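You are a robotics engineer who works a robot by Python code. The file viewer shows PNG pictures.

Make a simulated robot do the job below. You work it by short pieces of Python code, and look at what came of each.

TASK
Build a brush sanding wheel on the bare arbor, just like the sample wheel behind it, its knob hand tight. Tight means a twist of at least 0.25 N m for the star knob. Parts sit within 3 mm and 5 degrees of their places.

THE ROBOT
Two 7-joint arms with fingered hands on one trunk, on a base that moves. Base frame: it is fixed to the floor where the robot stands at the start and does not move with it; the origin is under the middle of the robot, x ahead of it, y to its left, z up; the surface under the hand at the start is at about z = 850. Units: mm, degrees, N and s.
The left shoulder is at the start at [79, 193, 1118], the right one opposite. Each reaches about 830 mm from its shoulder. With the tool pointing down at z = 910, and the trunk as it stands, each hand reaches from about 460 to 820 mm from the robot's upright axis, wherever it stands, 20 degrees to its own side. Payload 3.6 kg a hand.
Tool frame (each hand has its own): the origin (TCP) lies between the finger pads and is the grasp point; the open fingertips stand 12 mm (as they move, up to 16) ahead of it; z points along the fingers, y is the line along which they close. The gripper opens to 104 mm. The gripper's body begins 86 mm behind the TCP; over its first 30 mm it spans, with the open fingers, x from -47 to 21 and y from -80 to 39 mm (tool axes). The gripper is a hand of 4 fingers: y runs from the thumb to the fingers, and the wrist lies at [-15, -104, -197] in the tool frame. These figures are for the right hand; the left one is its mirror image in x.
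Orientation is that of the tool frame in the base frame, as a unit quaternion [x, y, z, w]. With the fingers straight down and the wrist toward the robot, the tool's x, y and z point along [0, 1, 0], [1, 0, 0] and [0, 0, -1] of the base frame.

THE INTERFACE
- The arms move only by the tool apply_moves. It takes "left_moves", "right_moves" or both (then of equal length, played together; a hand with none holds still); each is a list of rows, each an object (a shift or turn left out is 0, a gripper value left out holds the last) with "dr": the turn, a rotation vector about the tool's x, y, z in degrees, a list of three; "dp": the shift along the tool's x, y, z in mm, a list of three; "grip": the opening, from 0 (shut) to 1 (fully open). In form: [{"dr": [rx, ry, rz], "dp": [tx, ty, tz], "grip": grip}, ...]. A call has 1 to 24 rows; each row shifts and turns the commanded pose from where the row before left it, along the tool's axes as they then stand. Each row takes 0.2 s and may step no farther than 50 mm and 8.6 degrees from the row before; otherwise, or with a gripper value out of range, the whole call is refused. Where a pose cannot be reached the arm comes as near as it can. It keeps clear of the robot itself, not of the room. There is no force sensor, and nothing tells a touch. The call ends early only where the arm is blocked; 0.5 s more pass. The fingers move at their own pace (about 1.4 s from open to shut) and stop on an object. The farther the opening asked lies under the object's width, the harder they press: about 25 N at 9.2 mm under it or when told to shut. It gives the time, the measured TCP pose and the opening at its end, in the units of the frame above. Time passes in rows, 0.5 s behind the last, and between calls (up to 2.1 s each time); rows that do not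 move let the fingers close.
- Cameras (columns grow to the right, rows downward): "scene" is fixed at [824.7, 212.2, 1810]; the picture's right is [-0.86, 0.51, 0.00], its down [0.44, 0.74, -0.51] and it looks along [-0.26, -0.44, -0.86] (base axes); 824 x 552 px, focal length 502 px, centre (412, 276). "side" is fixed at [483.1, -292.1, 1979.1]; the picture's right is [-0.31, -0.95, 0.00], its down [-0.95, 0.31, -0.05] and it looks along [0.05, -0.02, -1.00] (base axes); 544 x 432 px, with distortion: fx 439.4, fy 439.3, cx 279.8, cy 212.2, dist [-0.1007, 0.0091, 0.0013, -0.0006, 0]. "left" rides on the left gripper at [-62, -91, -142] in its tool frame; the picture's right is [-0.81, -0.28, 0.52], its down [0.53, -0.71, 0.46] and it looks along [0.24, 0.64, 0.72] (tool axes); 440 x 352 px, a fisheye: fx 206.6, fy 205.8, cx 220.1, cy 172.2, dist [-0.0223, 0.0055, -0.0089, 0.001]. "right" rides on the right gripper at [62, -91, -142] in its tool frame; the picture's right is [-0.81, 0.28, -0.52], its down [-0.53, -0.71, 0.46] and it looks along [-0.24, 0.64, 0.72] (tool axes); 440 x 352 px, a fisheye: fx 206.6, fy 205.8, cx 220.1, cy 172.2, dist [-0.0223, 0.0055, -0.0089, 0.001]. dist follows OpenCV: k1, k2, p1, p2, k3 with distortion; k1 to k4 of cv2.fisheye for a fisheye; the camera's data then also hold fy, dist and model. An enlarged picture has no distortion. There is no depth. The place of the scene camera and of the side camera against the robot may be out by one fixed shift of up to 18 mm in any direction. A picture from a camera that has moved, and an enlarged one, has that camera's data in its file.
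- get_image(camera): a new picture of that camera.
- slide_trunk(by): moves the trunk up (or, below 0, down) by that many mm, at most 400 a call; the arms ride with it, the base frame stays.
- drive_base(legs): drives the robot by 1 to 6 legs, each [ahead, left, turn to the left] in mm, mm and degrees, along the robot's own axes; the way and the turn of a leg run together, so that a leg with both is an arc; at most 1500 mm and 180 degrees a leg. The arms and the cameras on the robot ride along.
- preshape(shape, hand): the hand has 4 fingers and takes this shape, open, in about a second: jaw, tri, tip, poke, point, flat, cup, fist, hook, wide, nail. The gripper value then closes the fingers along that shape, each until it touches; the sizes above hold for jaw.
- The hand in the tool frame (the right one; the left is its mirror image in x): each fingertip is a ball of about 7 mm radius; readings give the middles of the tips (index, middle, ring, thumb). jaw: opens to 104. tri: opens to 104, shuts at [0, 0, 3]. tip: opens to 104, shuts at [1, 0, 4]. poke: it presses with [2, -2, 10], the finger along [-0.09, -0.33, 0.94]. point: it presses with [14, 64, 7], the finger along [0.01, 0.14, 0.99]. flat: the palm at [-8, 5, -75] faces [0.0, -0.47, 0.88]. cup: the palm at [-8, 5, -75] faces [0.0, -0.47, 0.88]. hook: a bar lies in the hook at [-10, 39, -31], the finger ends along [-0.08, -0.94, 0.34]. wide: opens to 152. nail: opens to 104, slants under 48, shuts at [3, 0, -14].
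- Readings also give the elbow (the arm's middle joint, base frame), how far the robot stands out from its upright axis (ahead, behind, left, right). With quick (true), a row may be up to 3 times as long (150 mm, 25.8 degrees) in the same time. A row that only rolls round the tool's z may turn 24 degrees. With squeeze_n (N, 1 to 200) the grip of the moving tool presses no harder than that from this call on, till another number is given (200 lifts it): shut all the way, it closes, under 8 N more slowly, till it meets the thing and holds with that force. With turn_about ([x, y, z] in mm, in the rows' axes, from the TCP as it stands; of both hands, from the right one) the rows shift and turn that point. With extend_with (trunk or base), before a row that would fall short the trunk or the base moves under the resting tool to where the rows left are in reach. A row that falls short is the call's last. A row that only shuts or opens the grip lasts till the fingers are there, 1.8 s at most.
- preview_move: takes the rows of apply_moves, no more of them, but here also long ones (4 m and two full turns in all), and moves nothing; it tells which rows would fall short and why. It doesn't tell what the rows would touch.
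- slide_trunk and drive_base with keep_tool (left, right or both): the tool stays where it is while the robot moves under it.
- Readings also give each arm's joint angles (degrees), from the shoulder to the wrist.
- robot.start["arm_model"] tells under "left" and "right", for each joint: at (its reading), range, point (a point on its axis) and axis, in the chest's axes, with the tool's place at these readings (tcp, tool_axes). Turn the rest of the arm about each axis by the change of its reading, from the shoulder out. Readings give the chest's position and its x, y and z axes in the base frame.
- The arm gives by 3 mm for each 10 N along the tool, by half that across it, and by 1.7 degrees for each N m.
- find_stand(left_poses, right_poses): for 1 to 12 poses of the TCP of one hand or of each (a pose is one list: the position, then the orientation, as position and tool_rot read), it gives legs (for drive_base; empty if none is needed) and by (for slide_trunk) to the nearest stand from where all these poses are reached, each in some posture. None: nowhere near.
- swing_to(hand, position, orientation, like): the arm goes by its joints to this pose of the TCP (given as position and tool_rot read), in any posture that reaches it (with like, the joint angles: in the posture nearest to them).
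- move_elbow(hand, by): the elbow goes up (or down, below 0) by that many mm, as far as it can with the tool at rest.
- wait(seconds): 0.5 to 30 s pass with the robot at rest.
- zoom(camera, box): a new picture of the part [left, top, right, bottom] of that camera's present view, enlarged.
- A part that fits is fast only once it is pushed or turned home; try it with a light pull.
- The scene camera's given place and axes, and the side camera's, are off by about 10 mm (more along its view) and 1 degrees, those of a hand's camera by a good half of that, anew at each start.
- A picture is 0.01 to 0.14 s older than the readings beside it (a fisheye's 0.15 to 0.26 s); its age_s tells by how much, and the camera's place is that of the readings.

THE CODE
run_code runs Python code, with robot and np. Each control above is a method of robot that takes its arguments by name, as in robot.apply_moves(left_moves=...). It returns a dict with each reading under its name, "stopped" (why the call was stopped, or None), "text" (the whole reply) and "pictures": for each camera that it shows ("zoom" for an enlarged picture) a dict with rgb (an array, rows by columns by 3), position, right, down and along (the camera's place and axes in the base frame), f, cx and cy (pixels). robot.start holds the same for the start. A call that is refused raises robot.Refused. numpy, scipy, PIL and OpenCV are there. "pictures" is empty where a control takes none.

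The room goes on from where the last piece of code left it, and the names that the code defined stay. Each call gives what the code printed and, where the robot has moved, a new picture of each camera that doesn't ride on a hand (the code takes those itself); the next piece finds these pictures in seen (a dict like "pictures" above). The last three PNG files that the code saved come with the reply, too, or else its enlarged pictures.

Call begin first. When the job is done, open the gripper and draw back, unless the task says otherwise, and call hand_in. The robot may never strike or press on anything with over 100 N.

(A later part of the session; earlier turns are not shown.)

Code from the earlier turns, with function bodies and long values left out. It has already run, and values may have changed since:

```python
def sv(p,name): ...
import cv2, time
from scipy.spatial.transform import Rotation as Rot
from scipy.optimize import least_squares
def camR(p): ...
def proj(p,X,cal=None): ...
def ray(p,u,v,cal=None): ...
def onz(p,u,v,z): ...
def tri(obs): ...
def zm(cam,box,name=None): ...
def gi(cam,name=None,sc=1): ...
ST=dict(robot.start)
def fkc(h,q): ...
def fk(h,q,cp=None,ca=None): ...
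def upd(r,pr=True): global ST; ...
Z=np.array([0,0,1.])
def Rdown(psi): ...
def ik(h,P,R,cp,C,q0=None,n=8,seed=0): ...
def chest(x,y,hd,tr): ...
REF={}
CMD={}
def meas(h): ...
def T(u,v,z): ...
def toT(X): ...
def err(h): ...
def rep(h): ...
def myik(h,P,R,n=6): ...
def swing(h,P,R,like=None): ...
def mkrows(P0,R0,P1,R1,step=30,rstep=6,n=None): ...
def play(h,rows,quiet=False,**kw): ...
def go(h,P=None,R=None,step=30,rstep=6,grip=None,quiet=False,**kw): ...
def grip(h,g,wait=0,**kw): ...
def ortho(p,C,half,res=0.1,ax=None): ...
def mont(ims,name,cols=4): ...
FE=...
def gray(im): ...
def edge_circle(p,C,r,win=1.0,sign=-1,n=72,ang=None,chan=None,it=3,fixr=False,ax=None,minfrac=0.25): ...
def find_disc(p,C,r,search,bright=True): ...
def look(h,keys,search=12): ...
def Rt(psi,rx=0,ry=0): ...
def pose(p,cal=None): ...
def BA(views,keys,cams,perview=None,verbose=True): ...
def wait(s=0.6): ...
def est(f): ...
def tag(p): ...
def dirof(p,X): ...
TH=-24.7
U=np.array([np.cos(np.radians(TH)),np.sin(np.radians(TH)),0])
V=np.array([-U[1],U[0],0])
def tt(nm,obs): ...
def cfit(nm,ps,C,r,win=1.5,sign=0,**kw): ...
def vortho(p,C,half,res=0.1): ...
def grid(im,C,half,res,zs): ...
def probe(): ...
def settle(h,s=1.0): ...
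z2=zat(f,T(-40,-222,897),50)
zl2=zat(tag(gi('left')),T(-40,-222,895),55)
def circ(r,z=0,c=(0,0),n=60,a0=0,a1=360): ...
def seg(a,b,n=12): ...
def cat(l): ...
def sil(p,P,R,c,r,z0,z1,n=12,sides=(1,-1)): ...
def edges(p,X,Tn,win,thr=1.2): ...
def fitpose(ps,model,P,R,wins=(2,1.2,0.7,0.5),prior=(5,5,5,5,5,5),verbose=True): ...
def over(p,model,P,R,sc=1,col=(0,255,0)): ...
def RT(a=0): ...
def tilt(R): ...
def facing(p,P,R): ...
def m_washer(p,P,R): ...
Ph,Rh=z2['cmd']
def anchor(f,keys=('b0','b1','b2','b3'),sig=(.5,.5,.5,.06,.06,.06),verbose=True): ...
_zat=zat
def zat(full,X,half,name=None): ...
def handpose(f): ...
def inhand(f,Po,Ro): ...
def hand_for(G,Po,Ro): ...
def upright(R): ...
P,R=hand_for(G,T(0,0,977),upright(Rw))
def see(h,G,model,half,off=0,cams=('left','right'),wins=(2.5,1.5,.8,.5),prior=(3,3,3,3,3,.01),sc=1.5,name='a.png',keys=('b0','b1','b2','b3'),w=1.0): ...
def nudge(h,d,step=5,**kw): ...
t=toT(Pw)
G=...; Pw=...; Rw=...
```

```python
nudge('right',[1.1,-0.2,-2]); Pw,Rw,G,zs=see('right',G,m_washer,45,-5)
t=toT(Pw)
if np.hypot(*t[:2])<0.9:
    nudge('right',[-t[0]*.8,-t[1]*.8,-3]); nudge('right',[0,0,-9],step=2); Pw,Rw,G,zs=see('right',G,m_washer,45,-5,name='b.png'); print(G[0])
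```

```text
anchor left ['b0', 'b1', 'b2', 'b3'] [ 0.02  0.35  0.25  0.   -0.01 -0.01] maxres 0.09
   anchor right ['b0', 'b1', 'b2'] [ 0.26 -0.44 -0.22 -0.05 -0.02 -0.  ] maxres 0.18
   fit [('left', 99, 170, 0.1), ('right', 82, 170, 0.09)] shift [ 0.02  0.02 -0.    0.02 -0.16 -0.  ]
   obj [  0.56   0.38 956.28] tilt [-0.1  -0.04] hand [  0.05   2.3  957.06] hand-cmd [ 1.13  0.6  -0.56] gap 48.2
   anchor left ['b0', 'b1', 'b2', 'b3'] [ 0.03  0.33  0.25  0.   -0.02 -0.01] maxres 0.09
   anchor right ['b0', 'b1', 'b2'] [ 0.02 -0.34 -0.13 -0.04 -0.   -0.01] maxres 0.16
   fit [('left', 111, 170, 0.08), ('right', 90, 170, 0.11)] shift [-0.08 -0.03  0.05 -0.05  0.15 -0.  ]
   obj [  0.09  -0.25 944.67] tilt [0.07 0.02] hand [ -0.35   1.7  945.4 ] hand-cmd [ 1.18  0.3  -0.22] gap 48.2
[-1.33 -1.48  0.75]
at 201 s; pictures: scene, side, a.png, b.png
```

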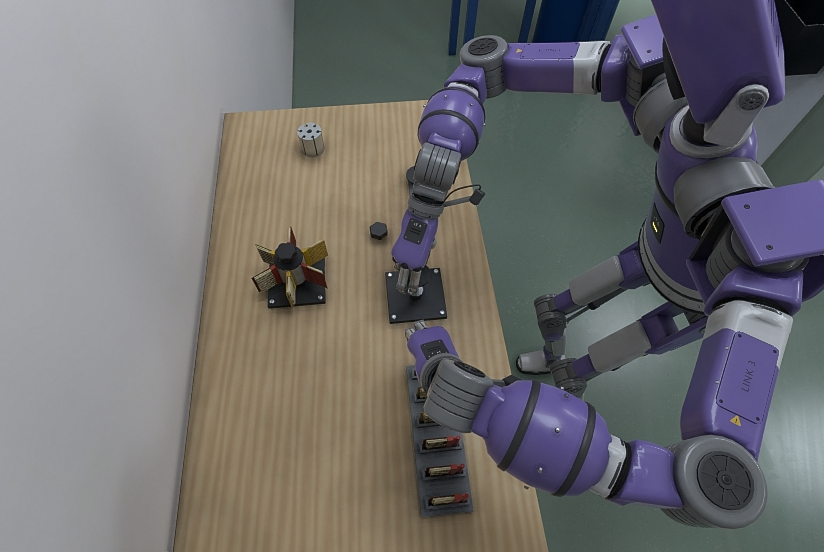

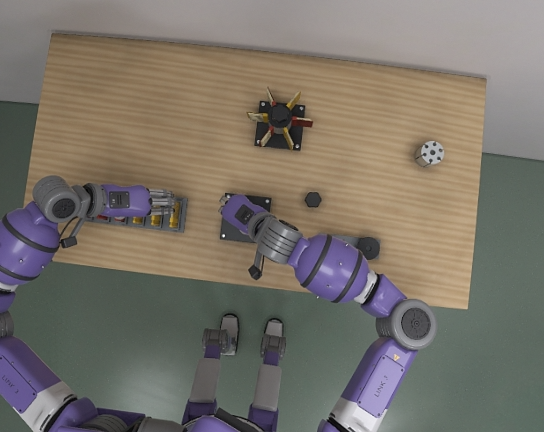

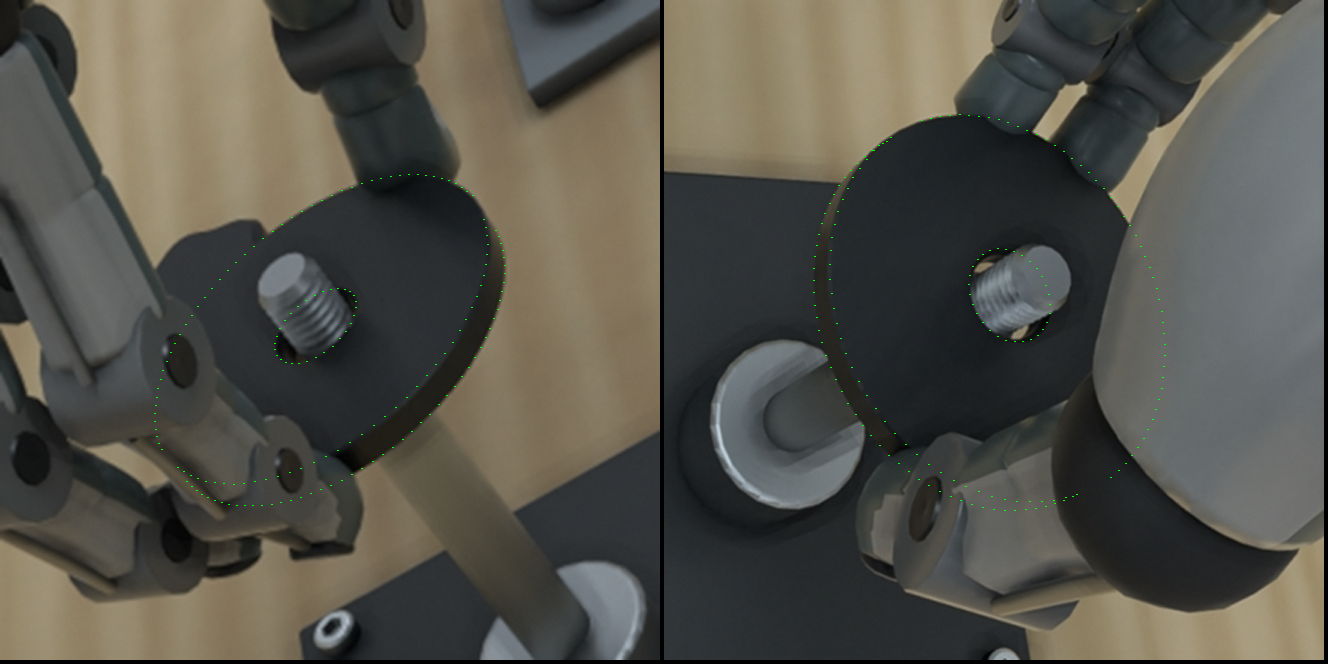

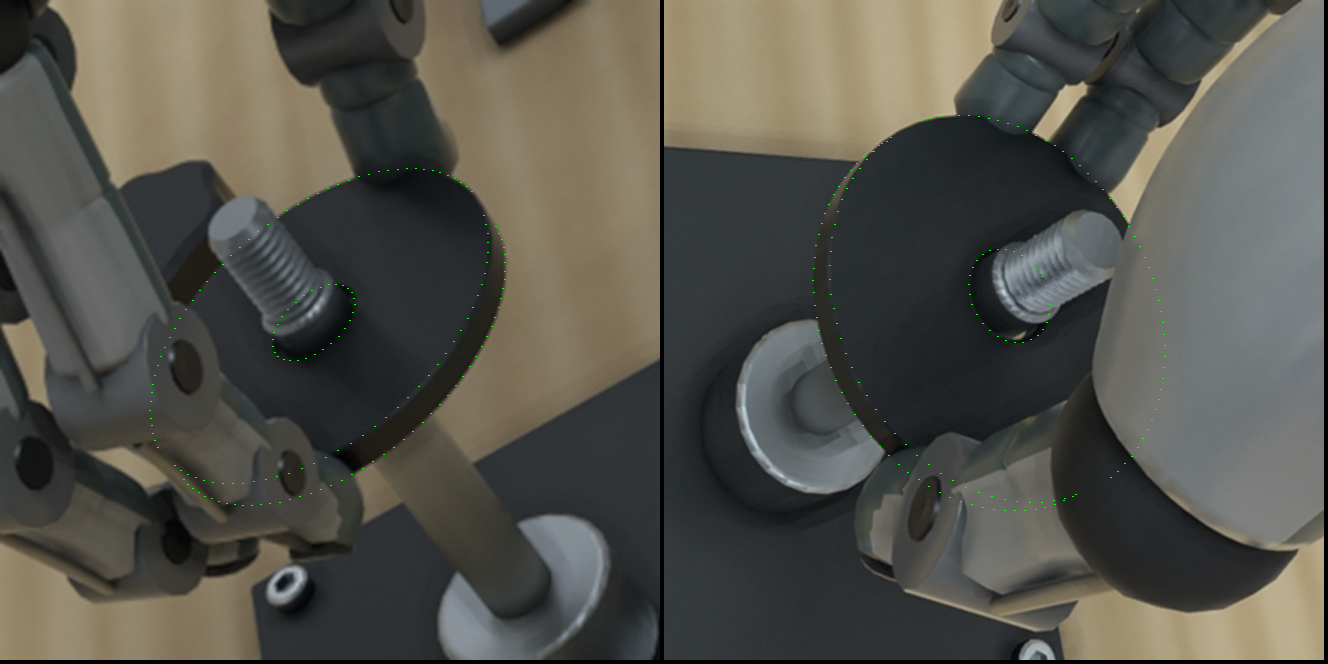

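```python
nudge('right',[0,0,-20],step=4); Pw,Rw,G,zs=see('right',G,m_washer,45,-5); print(G[0])
nudge('right',[0,0,-18],step=4); Pw,Rw,G,zs=see('right',G,m_washer,45,-5); print(G[0])
zat(tag(gi('left')),T(0,0,950),70,'b.png'); zat(gi('scene'),T(0,0,930),90,'c.png');
```

```text
anchor left ['b1', 'b2', 'b3'] [ 0.04  0.23  0.17  0.01 -0.01 -0.02] maxres 0.11
   anchor right ['b0', 'b1', 'b2'] [ 0.23 -0.25  0.16 -0.03 -0.02 -0.02] maxres 0.14
   fit [('left', 110, 170, 0.09), ('right', 93, 170, 0.11)] shift [ 0.02 -0.12  0.14  0.14  0.06 -0.  ]
   obj [  0.15  -0.27 924.  ] tilt [ 0.1  -0.09] hand [ -0.3    1.8  924.59] hand-cmd [ 1.22  0.4  -1.03] gap 48.2
[-1.41 -1.57  0.62]
   anchor left ['b1', 'b2', 'b3'] [ 0.03  0.24  0.2   0.01 -0.01 -0.01] maxres 0.13
   anchor right ['b0', 'b1', 'b2'] [ 0.06 -0.34 -0.04 -0.03 -0.    0.01] maxres 0.14
   fit [('left', 116, 170, 0.09), ('right', 79, 170, 0.1)] shift [-0.08  0.15 -0.31 -1.07 -0.93 -0.  ]
   obj [ -0.39   0.07 906.73] tilt [-0.83  0.95] hand [ -0.76   1.99 907.63] hand-cmd [0.77 0.59 0.01] gap 47.3
[-1.26 -1.48  0.92]
at 206 s; pictures: scene, side, a.png, b.png, c.png
```

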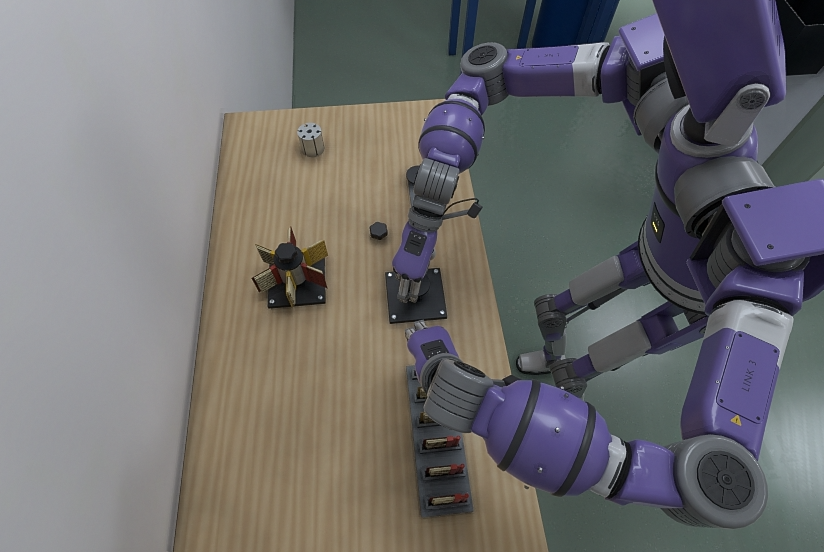

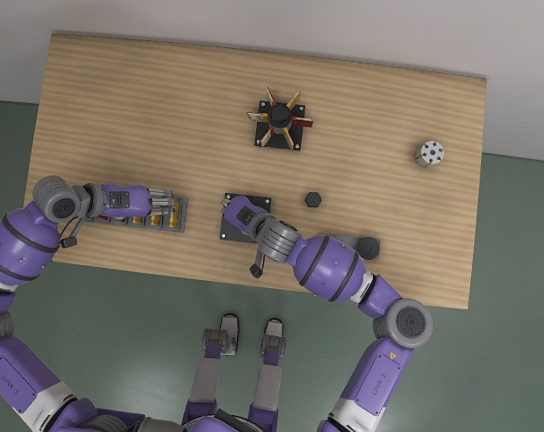

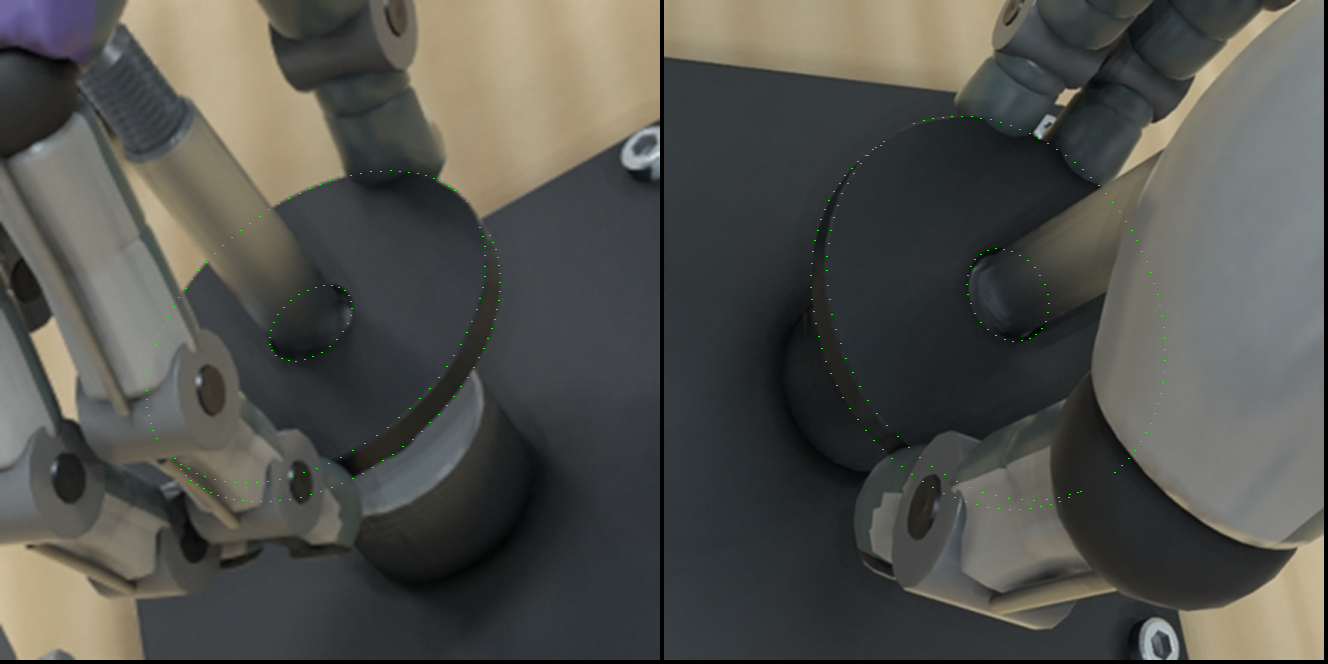

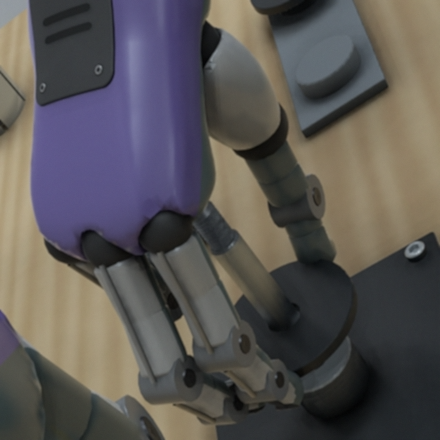

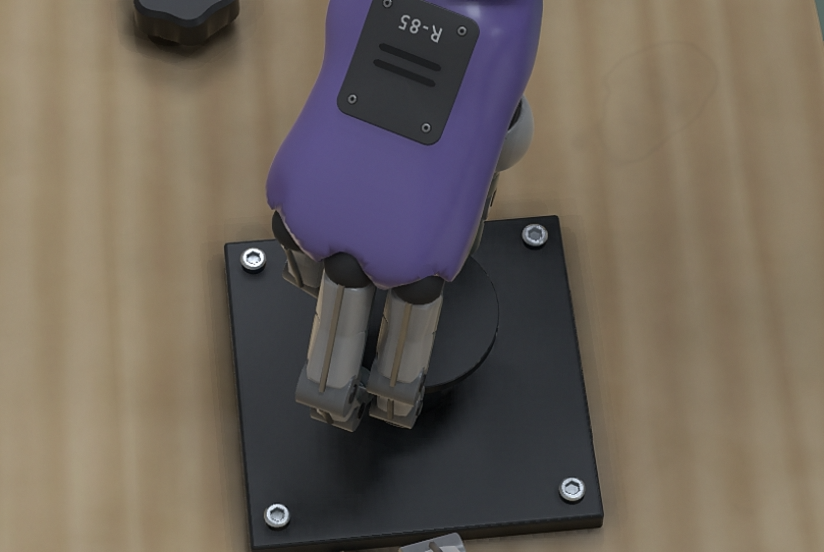

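```python
nudge('right',[0.3,0,-10],step=2.5); Pw,Rw,G,zs=see('right',G,m_washer,45,-5); print(G[0])
grip('right',0.72,3)
go('right',CMD['right'][0]+110*Z,step=12)
wait(1); fs=[anchor(tag(gi(c))) for c in('left','right')]; zs=[zat(f,T(0,0,890),50) for f in fs]
Pw,Rw=fitpose(zs,m_washer,T(0,0,885),RT(),wins=(3,2,1,.5),prior=(3,3,5,3,3,.01)); print(toT(Pw),tilt(Rw))
mont([over(z,m_washer,Pw,Rw,1.3) for z in zs],'a.png',2)
```

```text
anchor left ['b1', 'b2', 'b3'] [ 0.05  0.21  0.18  0.01 -0.01 -0.02] maxres 0.11
   anchor right ['b0', 'b1', 'b2'] [ 0.25 -0.25 -0.6  -0.03  0.   -0.  ] maxres 0.14
   fit [('left', 95, 170, 0.19), ('right', 80, 170, 0.13)] shift [ 0.26  0.11 -0.26 -0.48 -1.17  0.  ]
   obj [  0.3   -0.24 895.88] tilt [-1.98  1.44] hand [ -0.34   1.57 897.03] hand-cmd [ 0.89  0.17 -0.59] gap 47.2
[-1.43 -1.26  1.18]
right gap 75.2 tips [[8.5, 43.6, 3.8], [-9.3, 45.1, 3.6], [-25.1, -7.3, -55.1], [-0.2, -45.7, 2.7]]
right T [   0.17    2.53 1008.  ] err [1.74 0.45 0.38] [ 0.17 -0.08 -0.06] gap 75.2 q [100.4, 34.2, -77.0, 105.4, 73.5, -61.7, 10.8] stopped None
   anchor left ['b0', 'b1', 'b2', 'b3'] [ 0.    0.4   0.3  -0.   -0.01 -0.  ] maxres 0.1
   anchor right ['b0', 'b1', 'b2', 'b3'] [ 0.1  -0.28  0.08 -0.04 -0.02 -0.01] maxres 0.18
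   fit [('left', 123, 170, 0.11), ('right', 134, 170, 0.14)] shift [-0.21  0.14  0.57 -0.29 -0.17 -0.  ]
[ -0.21   0.14 885.57] [-0.17  0.29]
at 213 s; pictures: scene, side, a.png
```

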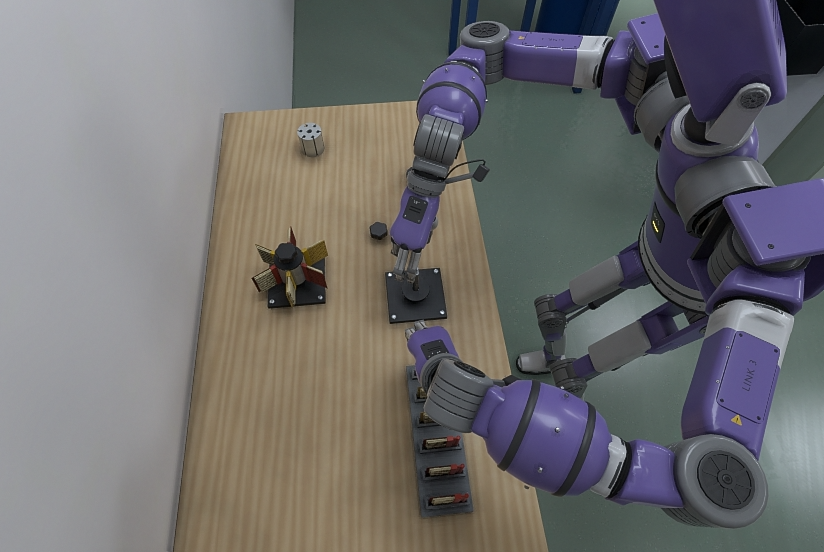

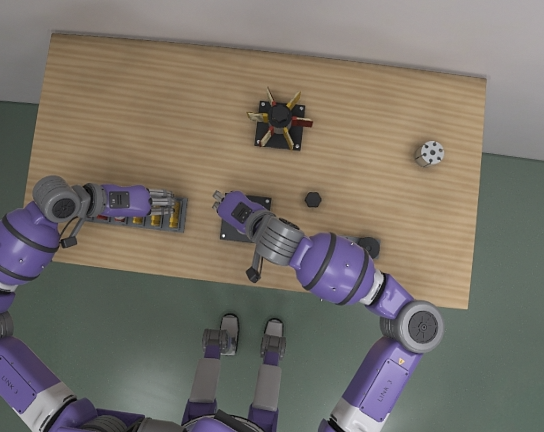

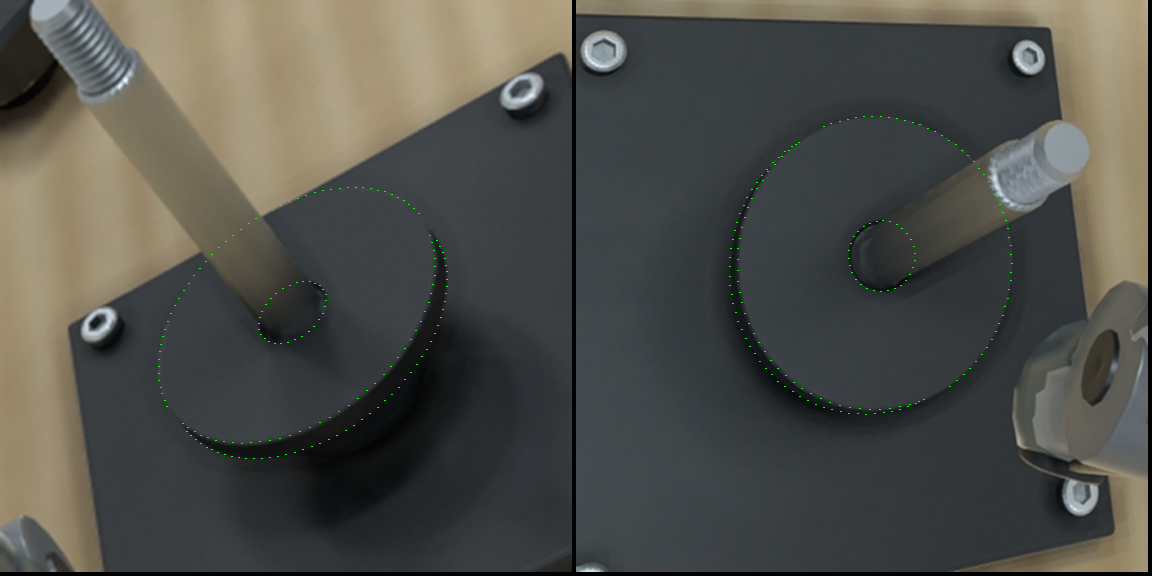

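```python
def prev(h,wps):
    P0,R0=CMD[h]; rows=[]
    for P,R in wps: rows+=mkrows(P0,R0,P,R,n=2); P0,R0=P,R
    print(robot.preview_move(**{h+'_moves':rows})['text'])
for z in(895,960,1040): print(z,myik('right',T(214.8,-446.6,z),Rt(21.7),3))
prev('right',[(T(0,-150,1040),Rt(45)),(T(150,-400,1000),Rt(21.7)),(T(214.8,-446.6,960),Rt(21.7)),(T(214.8,-446.6,895),Rt(21.7))])
```

```text
895 None
960 None
1040 None
right hand would fall short: row 6, 7, 8 (row 6: the arm is stretched; short by 38.0 mm and 0.0 degrees; the last pose is in reach with the trunk moved by -200.0 mm; with extend_with the robot looks for a place from which the rows are in reach)
right fingertips at the last pose, as now bent (base frame): [[618.0, -707.0, 889.0], [618.0, -725.0, 889.0], [565.0, -738.0, 948.0], [528.0, -711.0, 890.0]]
at 213 s; pictures: scene, side
```

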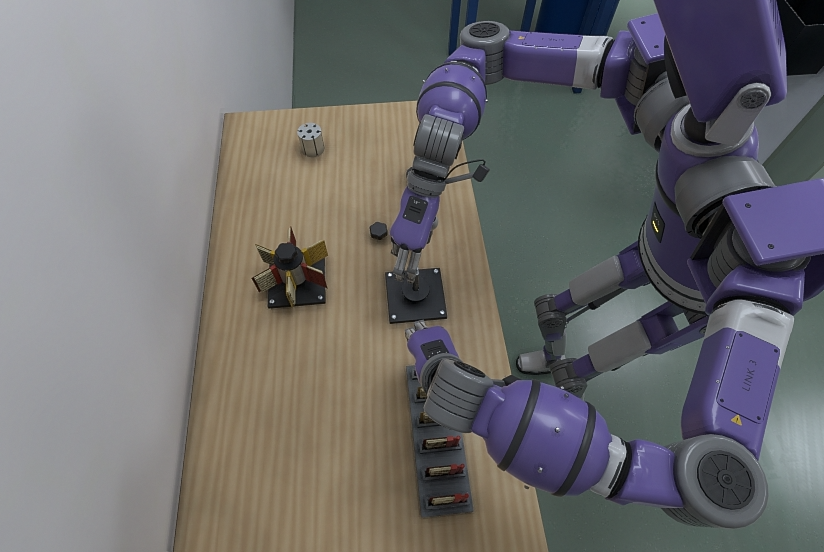

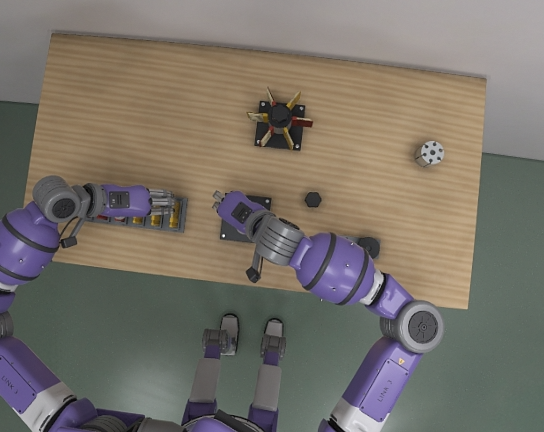

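```python
rb=np.array(ST['robot x, y, heading']); print(rb,toT(np.r_[rb[:2],0]))
cp0=np.array(ST['chest position']); C0=np.array(ST['chest axes']).T
for du,dvv in[(30,-150),(50,-130),(30,-220),(50,-180)]:
    cp=cp0+du*U+dvv*V; out=[]
    for P,R in[(T(214.8,-446.6,895),Rt(21.7)),(T(214.8,-446.6,1020),Rt(21.7)),(T(0,0,1030),Rt(30)),(T(0,0,930),Rt(30)),(T(0,0,1030),Rt(90)),(T(0,0,930),Rt(90))]:
        s=ik('right',P,R,cp,C0,q0=ST['right_joint angles'],n=1); out.append(None if s is None else (int(s[0]),int(s[1][3])))
    s=ik('left',T(-10,200,1000),Rt(-80),cp,C0,q0=ST['left_joint angles'],n=1)
    print(du,dvv,out,None if s is None else (int(s[0]),int(s[1][3])))
```

```text
[112.2 -19.1 -24.2] [-494.23   -8.8     0.  ]
30 -150 [(49, 51), (51, 59), (28, 99), (28, 96), (30, 82), (30, 79)] (33, 84)
50 -130 [(56, 58), (51, 65), (32, 106), (32, 103), (35, 90), (35, 88)] (37, 93)
30 -220 [(56, 58), (51, 65), (16, 84), (15, 81), (18, 68), (17, 65)] (25, 69)
50 -180 [(62, 64), (51, 70), (23, 97), (23, 94), (26, 82), (26, 79)] (32, 84)
at 213 s; pictures: none, as the robot has not moved
```

```python
go('left',T(-40,300,1060)); go('right',T(0,-40,1050))
def drive(legs):
    b0=np.array(ST['robot x, y, heading']); r=upd(robot.drive_base(legs=legs),False); wait(0.6); b1=np.array(ST['robot x, y, heading']); print(r['stopped'],b1,toT(np.r_[b1[:2],0]))
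    D=Rot.from_euler('z',b1[2]-b0[2],degrees=True).as_matrix()
    for h in CMD:
        P,R=CMD[h]; CMD[h]=(D@(P-np.r_[b0[:2],0])+np.r_[b1[:2],0],D@R); rep(h)
drive([[40,-140,0]])
prev('right',[(T(150,-400,1020),Rt(21.7)),(T(214.8,-446.6,960),Rt(21.7)),(T(214.8,-446.6,895),Rt(21.7))])
wait(0.5); anchor(tag(gi('left'))); anchor(tag(gi('right')));
```

```text
left T [ -38.97  301.32 1060.3 ] err [1.49 0.77 0.3 ] [-0.36 -0.07  0.11] gap 103.8 q [105.6, 72.1, -73.9, 92.1, 120.4, -80.4, -61.1] stopped None
right T [   1.66  -39.49 1048.5 ] err [ 1.72 -0.23 -1.5 ] [ 0.17 -0.08 -0.06] gap 75.2 q [103.2, 40.3, -73.0, 107.4, 80.9, -65.2, 6.0] stopped None
None [  91.4 -166.9  -24.2] [-451.37 -151.76    0.  ]
left T [   5.21  158.84 1061.5 ] err [2.89 0.67 1.5 ] [-0.11  0.01  0.11] gap 103.8 q [105.6, 72.0, -74.0, 92.0, 120.3, -80.4, -61.0] stopped None
right T [  44.05 -180.47 1048.6 ] err [ 2.12  1.77 -1.4 ] [ 0.12  0.07 -0.06] gap 75.2 q [103.3, 40.3, -73.0, 107.3, 80.9, -65.3, 5.9] stopped None
every row is in reach
right fingertips at the last pose, as now bent (base frame): [[620.0, -703.0, 888.0], [620.0, -721.0, 888.0], [567.0, -735.0, 947.0], [529.0, -708.0, 889.0]]
   anchor left ['b0', 'b1', 'b2', 'b3'] [-0.97  0.3   0.04  0.03  0.06 -0.04] maxres 0.07
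   anchor right ['b0', 'b1', 'b2', 'b3'] [ 0.22 -0.25 -0.07 -0.03 -0.02  0.01] maxres 0.09
at 218 s; pictures: scene, side, 621_zoom.png, 622_zoom.png, 623_zoom.png
```

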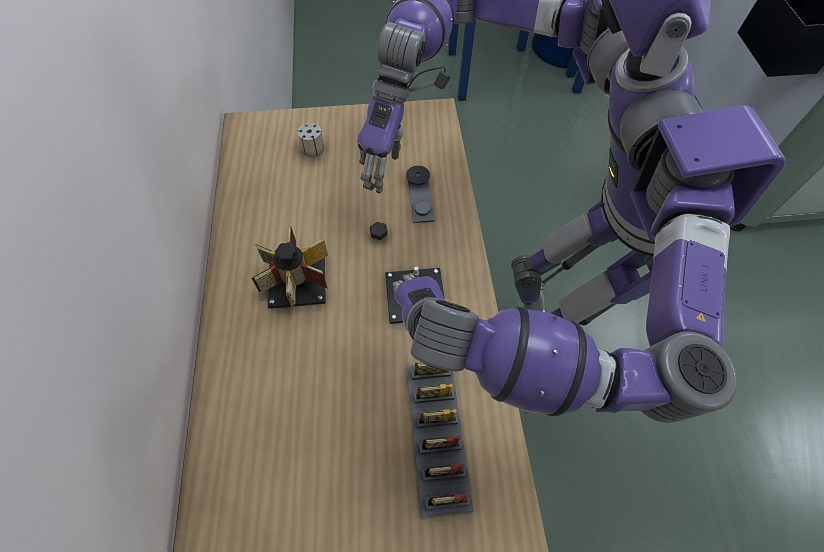

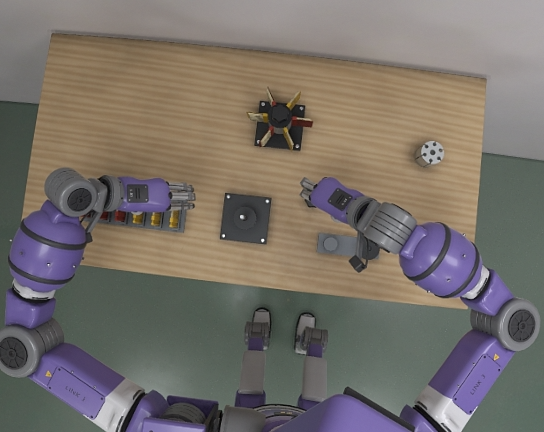

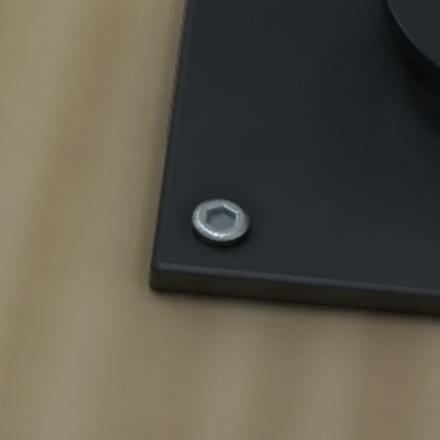

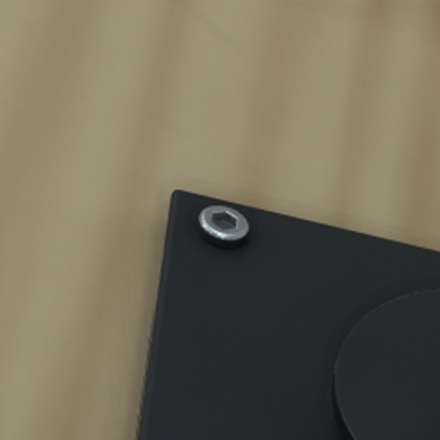

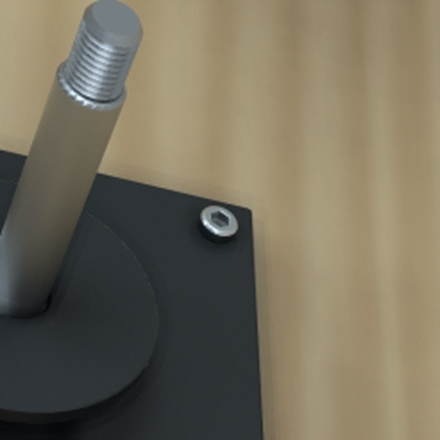

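```python
go('right',T(150,-400,1020),Rt(21.7),grip=0.85); go('right',T(214.8,-446.6,945),step=15)
f=settle('right'); zh=zat(f,FE['hub']-20*Z,55); zh2=zat(f,FE['hub'],34)
HR,HH,HC=21.0,4.9,7.2
def m_hubtop(p,P,R):
    l=[circ(HC,0,n=24)]
    for k in range(6):
        a=60*k; c,s=np.cos(np.radians(a)),np.sin(np.radians(a))
        l+=[circ(29,0,n=10,a0=a+8,a1=a+57),circ(HH,0,(HR*c,HR*s),n=12,a0=a+35,a1=a+350)]
    return cat(l)
def m_hub(p,P,R):
    a=facing(p,P,R)
    return cat([m_hubtop(p,P,R),sil(p,P,R,(0,0),29,-2,-58,n=25),circ(29,-60,n=40,a0=a-70,a1=a+70)])
Ph,Rh=fitpose([zh,zh2,REF['sd_hub'],REF['sc_hub']],m_hubtop,FE['hub'],RT(-8.3),prior=(3,3,3,.5,.5,5))
def yaw(R): return (np.degrees(np.arctan2(R[:,0]@V,R[:,0]@U)))
print(toT(Ph),tilt(Rh),yaw(Rh))
Ph,Rh=fitpose([zh,zh2],m_hub,Ph,Rh,prior=(3,3,3,.1,.1,5)); print(toT(Ph),tilt(Rh),yaw(Rh))
for k in range(6):
    C=Ph+Rh@np.array([21*np.cos(k*np.pi/3),21*np.sin(k*np.pi/3),0]); e=edge_circle(zh2,C,4.9,0.5,0)
    if e: print(k,np.linalg.norm(e[0]-Ph).round(2),round(e[1],2),e[2:])
mont([over(z,m_hub,Ph,Rh,1.5) for z in(zh,zh2)],'a.png',2)
```

```text
right T [ 152.4  -395.46 1018.9 ] err [ 4.08  3.12 -1.1 ] [ 0.24 -0.09  0.  ] gap 87.7 q [98.8, 54.8, -70.2, 89.1, 74.2, -61.5, 12.7] stopped None
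right T [ 216.46 -445.69  943.7 ] err [ 1.88  0.13 -1.3 ] [ 0.16 -0.    0.08] gap 87.7 q [94.7, 44.6, -70.8, 60.5, 81.6, -52.1, -9.4] stopped None
right est T [ 215.63 -445.21  944.13] est-cmd [ 0.83  1.39 -0.87] [-0.03  0.01 -0.01] gap 87.7
   fit [('right', 17, 156, 0.2), ('right', 6, 156, 0.18), ('side', 156, 156, 0.03), ('scene', 66, 156, 0.19)] shift [-0.28 -0.46 -0.92 -0.02 -0.24  0.17]
[ 214.46 -447.01  909.28] [-0.24  0.05] -8.128888594279758
   fit [('right', 28, 246, 0.16), ('right', 8, 246, 0.32)] shift [ 0.1  -0.49 -0.95 -0.05  0.05  0.68]
[ 214.49 -447.51  908.33] [-0.18  0.1 ] -7.448717985347015
0 21.03 5.0 (0.23744451661398952, 0.6388888888888888)
1 20.88 4.72 (0.1523395214868795, 0.7777777777777778)
2 20.78 4.85 (0.20525649476234759, 0.6666666666666666)
3 21.02 4.63 (0.21161629422736697, 0.6805555555555556)
4 21.1 5.09 (0.19413241202014103, 0.625)
5 20.96 4.75 (0.20758039158734792, 0.5972222222222222)
at 224 s; pictures: scene, side, a.png
```

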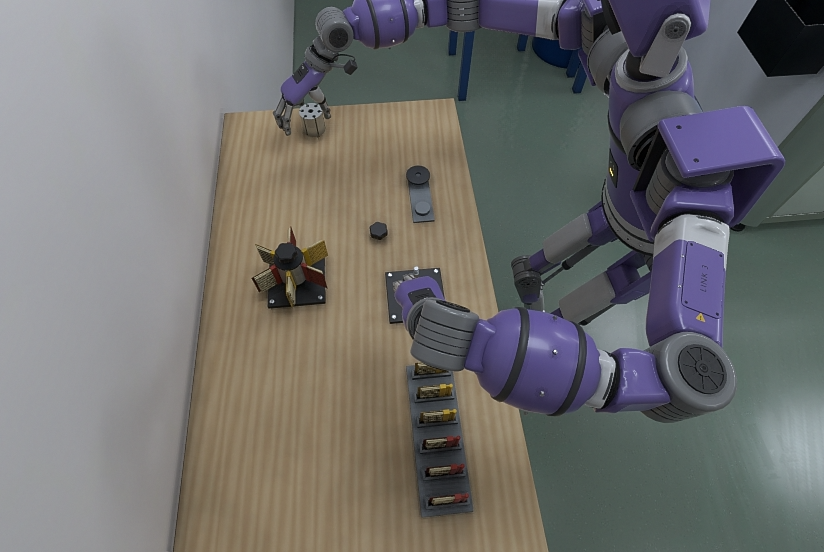

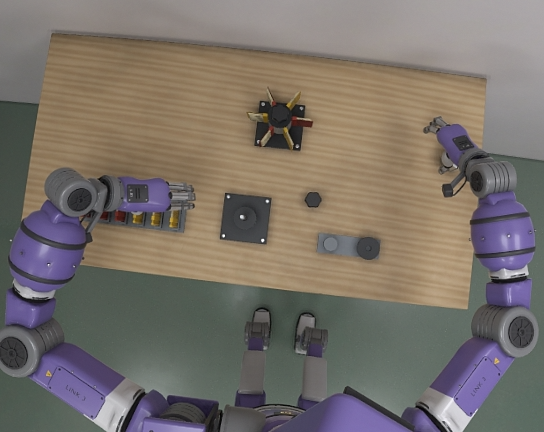

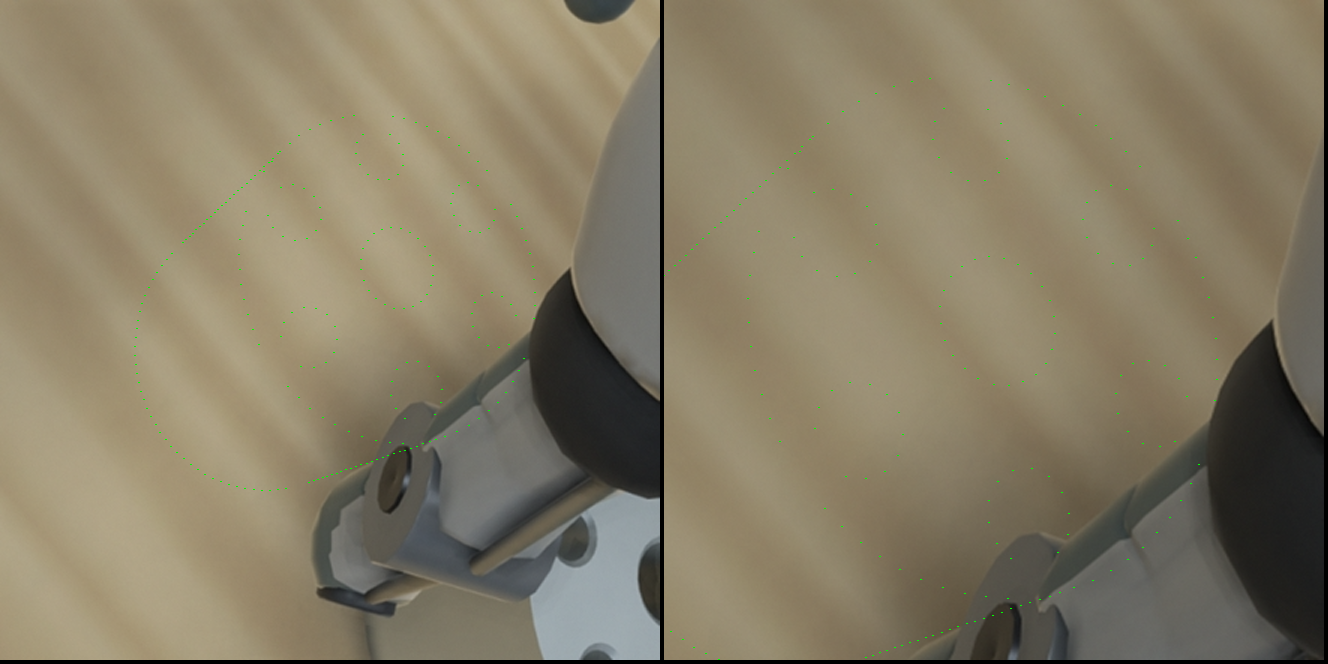

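```python
go('right',T(214.8,-446.6,990),step=10)
f=settle('right',1.5); sv(f,'c.png')
fs=gi('scene'); fd=gi('side')
za=zm('scene',[270,85,355,160],'a.png'); zb=zm('side',[410,120,495,190],'b.png')
```

```text
right T [ 214.93 -444.3   988.2 ] err [ 1.08  2.03 -1.8 ] [-0.    0.    0.08] gap 87.7 q [98.7, 45.6, -69.5, 62.7, 81.0, -57.4, -7.6] stopped None
right est T [ 214.59 -444.19  987.9 ] est-cmd [-0.21  2.41 -2.1 ] [ 0.02 -0.02  0.08] gap 87.7
at 227 s; pictures: scene, side, c.png, a.png, b.png
```

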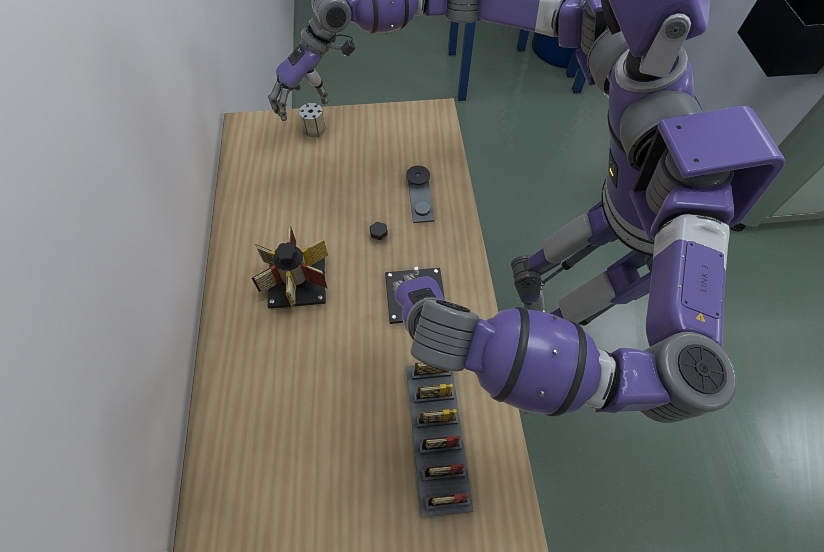

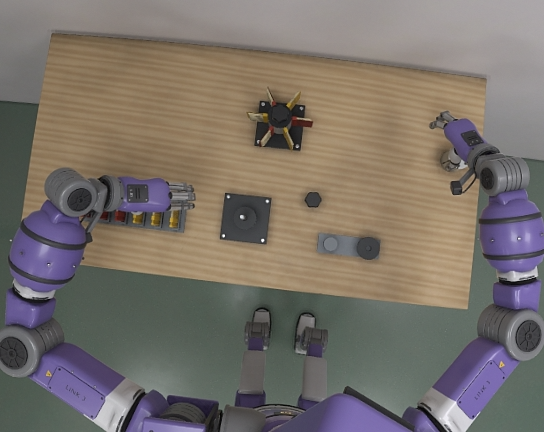

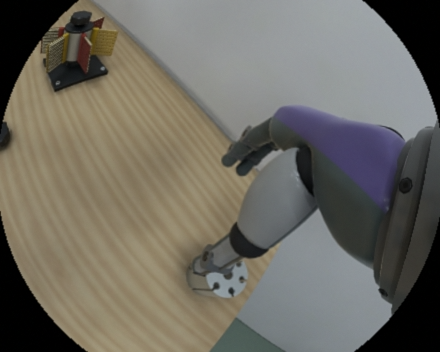

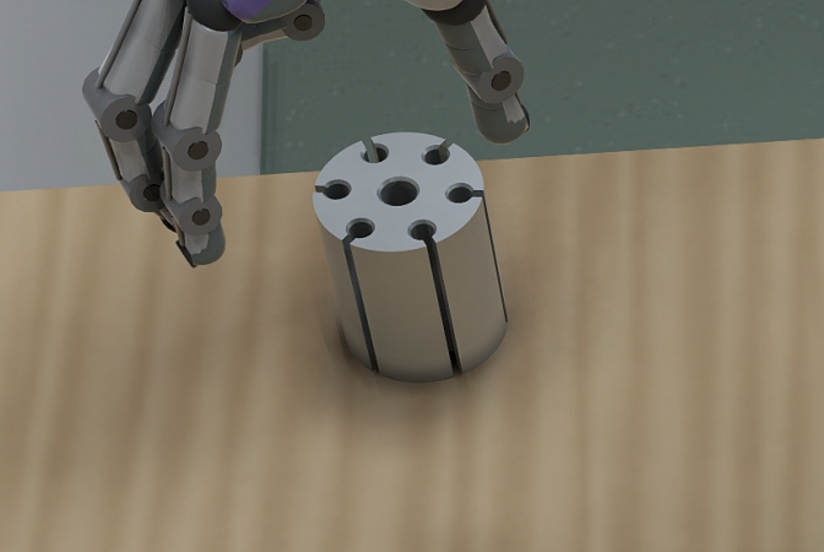

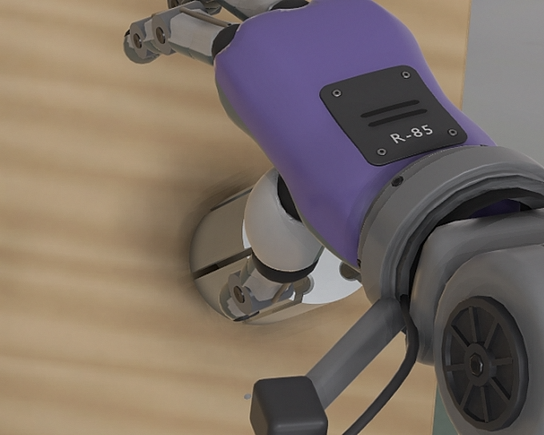

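```python
X0=onz(za,398,191,910); print(toT(X0))
zh=zat(f,X0-15*Z,50)
Ph,Rh=fitpose([za],m_hubtop,X0,RT(-8.3),prior=(3,3,.01,.01,.01,5)); print(toT(Ph),yaw(Rh))
Ph,Rh=fitpose([zh],m_hub,Ph,Rh,wins=(3,2,1,.5),prior=(3,3,.3,.01,.01,5)); print(toT(Ph),yaw(Rh))
mont([over(zh,m_hub,Ph,Rh,1.25),over(za,m_hub,Ph,Rh,1)],'a.png',2)
for z in(895,1000): print(myik('right',Ph*[1,1,0]+z*Z,Rt(21.7),2))
```

```text
[ 211.79 -516.64  910.  ]
   fit [('scene', 154, 156, 0.03)] shift [-0.08  0.07  0.    0.    0.    0.77]
[ 211.72 -516.56  910.  ] -7.532287647354982
   fit [('right', 178, 246, 0.04)] shift [-1.12 -0.65  1.07  0.    0.    0.02]
[ 210.53 -517.06  911.07] -7.511940981593566
(np.float64(42.04161949306986), array([ 85.53,  41.35, -52.89,  44.04,  81.2 , -54.15, -30.89]), array([ 192.8 , -628.87, 1119.62]))
(np.float64(50.31775626623836), array([ 96.03,  46.37, -57.04,  52.32,  81.58, -63.74, -22.56]), array([ 182.67, -646.59, 1166.32]))
at 227 s; pictures: a.png
```

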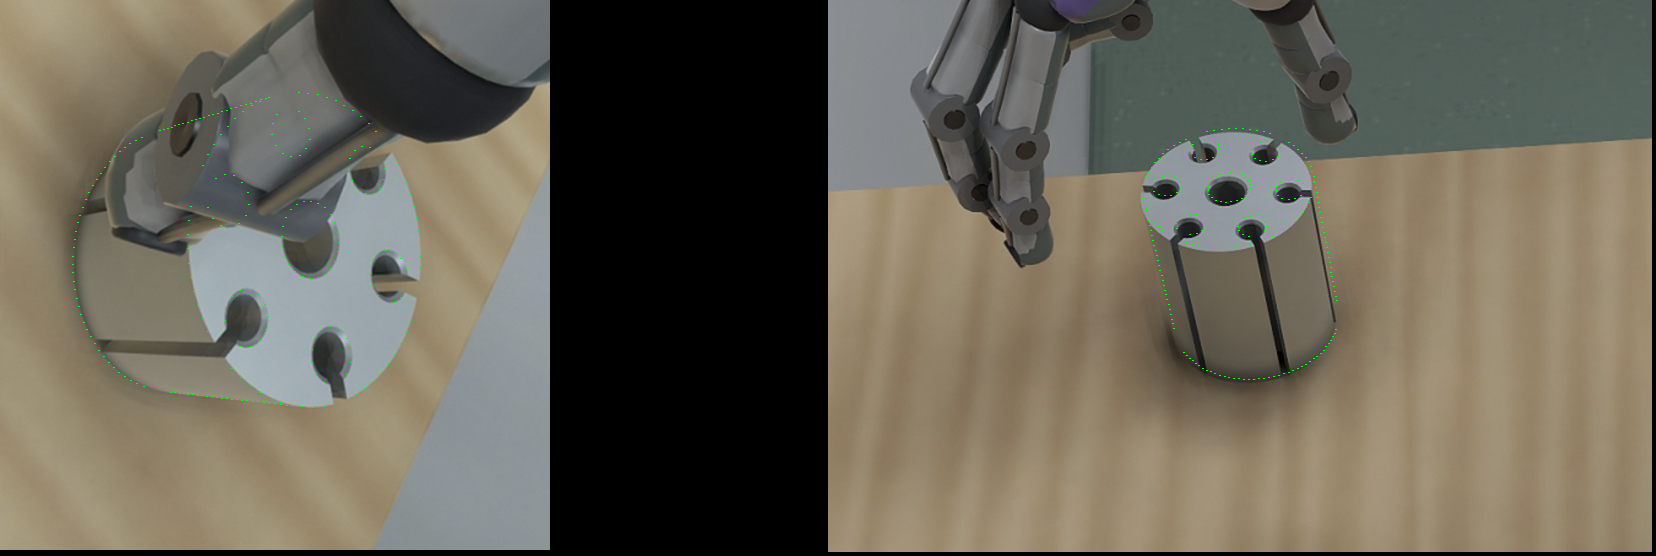

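```python
Pt=Ph*[1,1,0]
go('right',Pt+985*Z,Rt(22.5)); go('right',Pt+935*Z,step=12)
f=settle('right'); zh=zat(f,Ph-20*Z,55)
P2,R2=fitpose([zh],m_hub,Ph,Rh,wins=(3,2,1,.5),prior=(3,3,.5,.01,.01,5)); print(toT(P2),yaw(R2))
za=zm('scene',[270,85,355,160]); P3,R3=fitpose([za],m_hubtop,X0,RT(-7.5),prior=(3,3,.01,.01,.01,5)); print(toT(P3),yaw(R3))
mont([over(zh,m_hub,P2,R2,1.25),over(za,m_hub,P3,R3,1)],'a.png',2)
```

```text
right T [ 210.18 -514.85  980.8 ] err [ 0.6   2.16 -4.2 ] [ 0.24 -0.09 -0.39] gap 87.8 q [98.1, 48.2, -67.7, 53.0, 89.2, -57.9, -22.9] stopped None
right T [ 211.3  -513.45  930.5 ] err [ 2.2   2.96 -4.5 ] [ 0.08  0.08 -0.39] gap 87.8 q [92.9, 45.8, -66.5, 49.2, 89.5, -53.2, -26.3] stopped None
right est T [ 210.75 -513.25  931.03] est-cmd [ 0.22  3.81 -3.97] [ 0.03 -0.   -0.33] gap 87.8
   fit [('right', 154, 246, 0.12)] shift [ 1.38  0.83 -1.96  0.   -0.01 -0.31]
[ 212.01 -516.42  909.11] -7.819417677486034
   fit [('scene', 152, 156, 0.03)] shift [-0.07  0.06 -0.    0.    0.   -0.08]
[ 211.73 -516.56  910.  ] -7.582812244968985
at 230 s; pictures: scene, side, a.png
```

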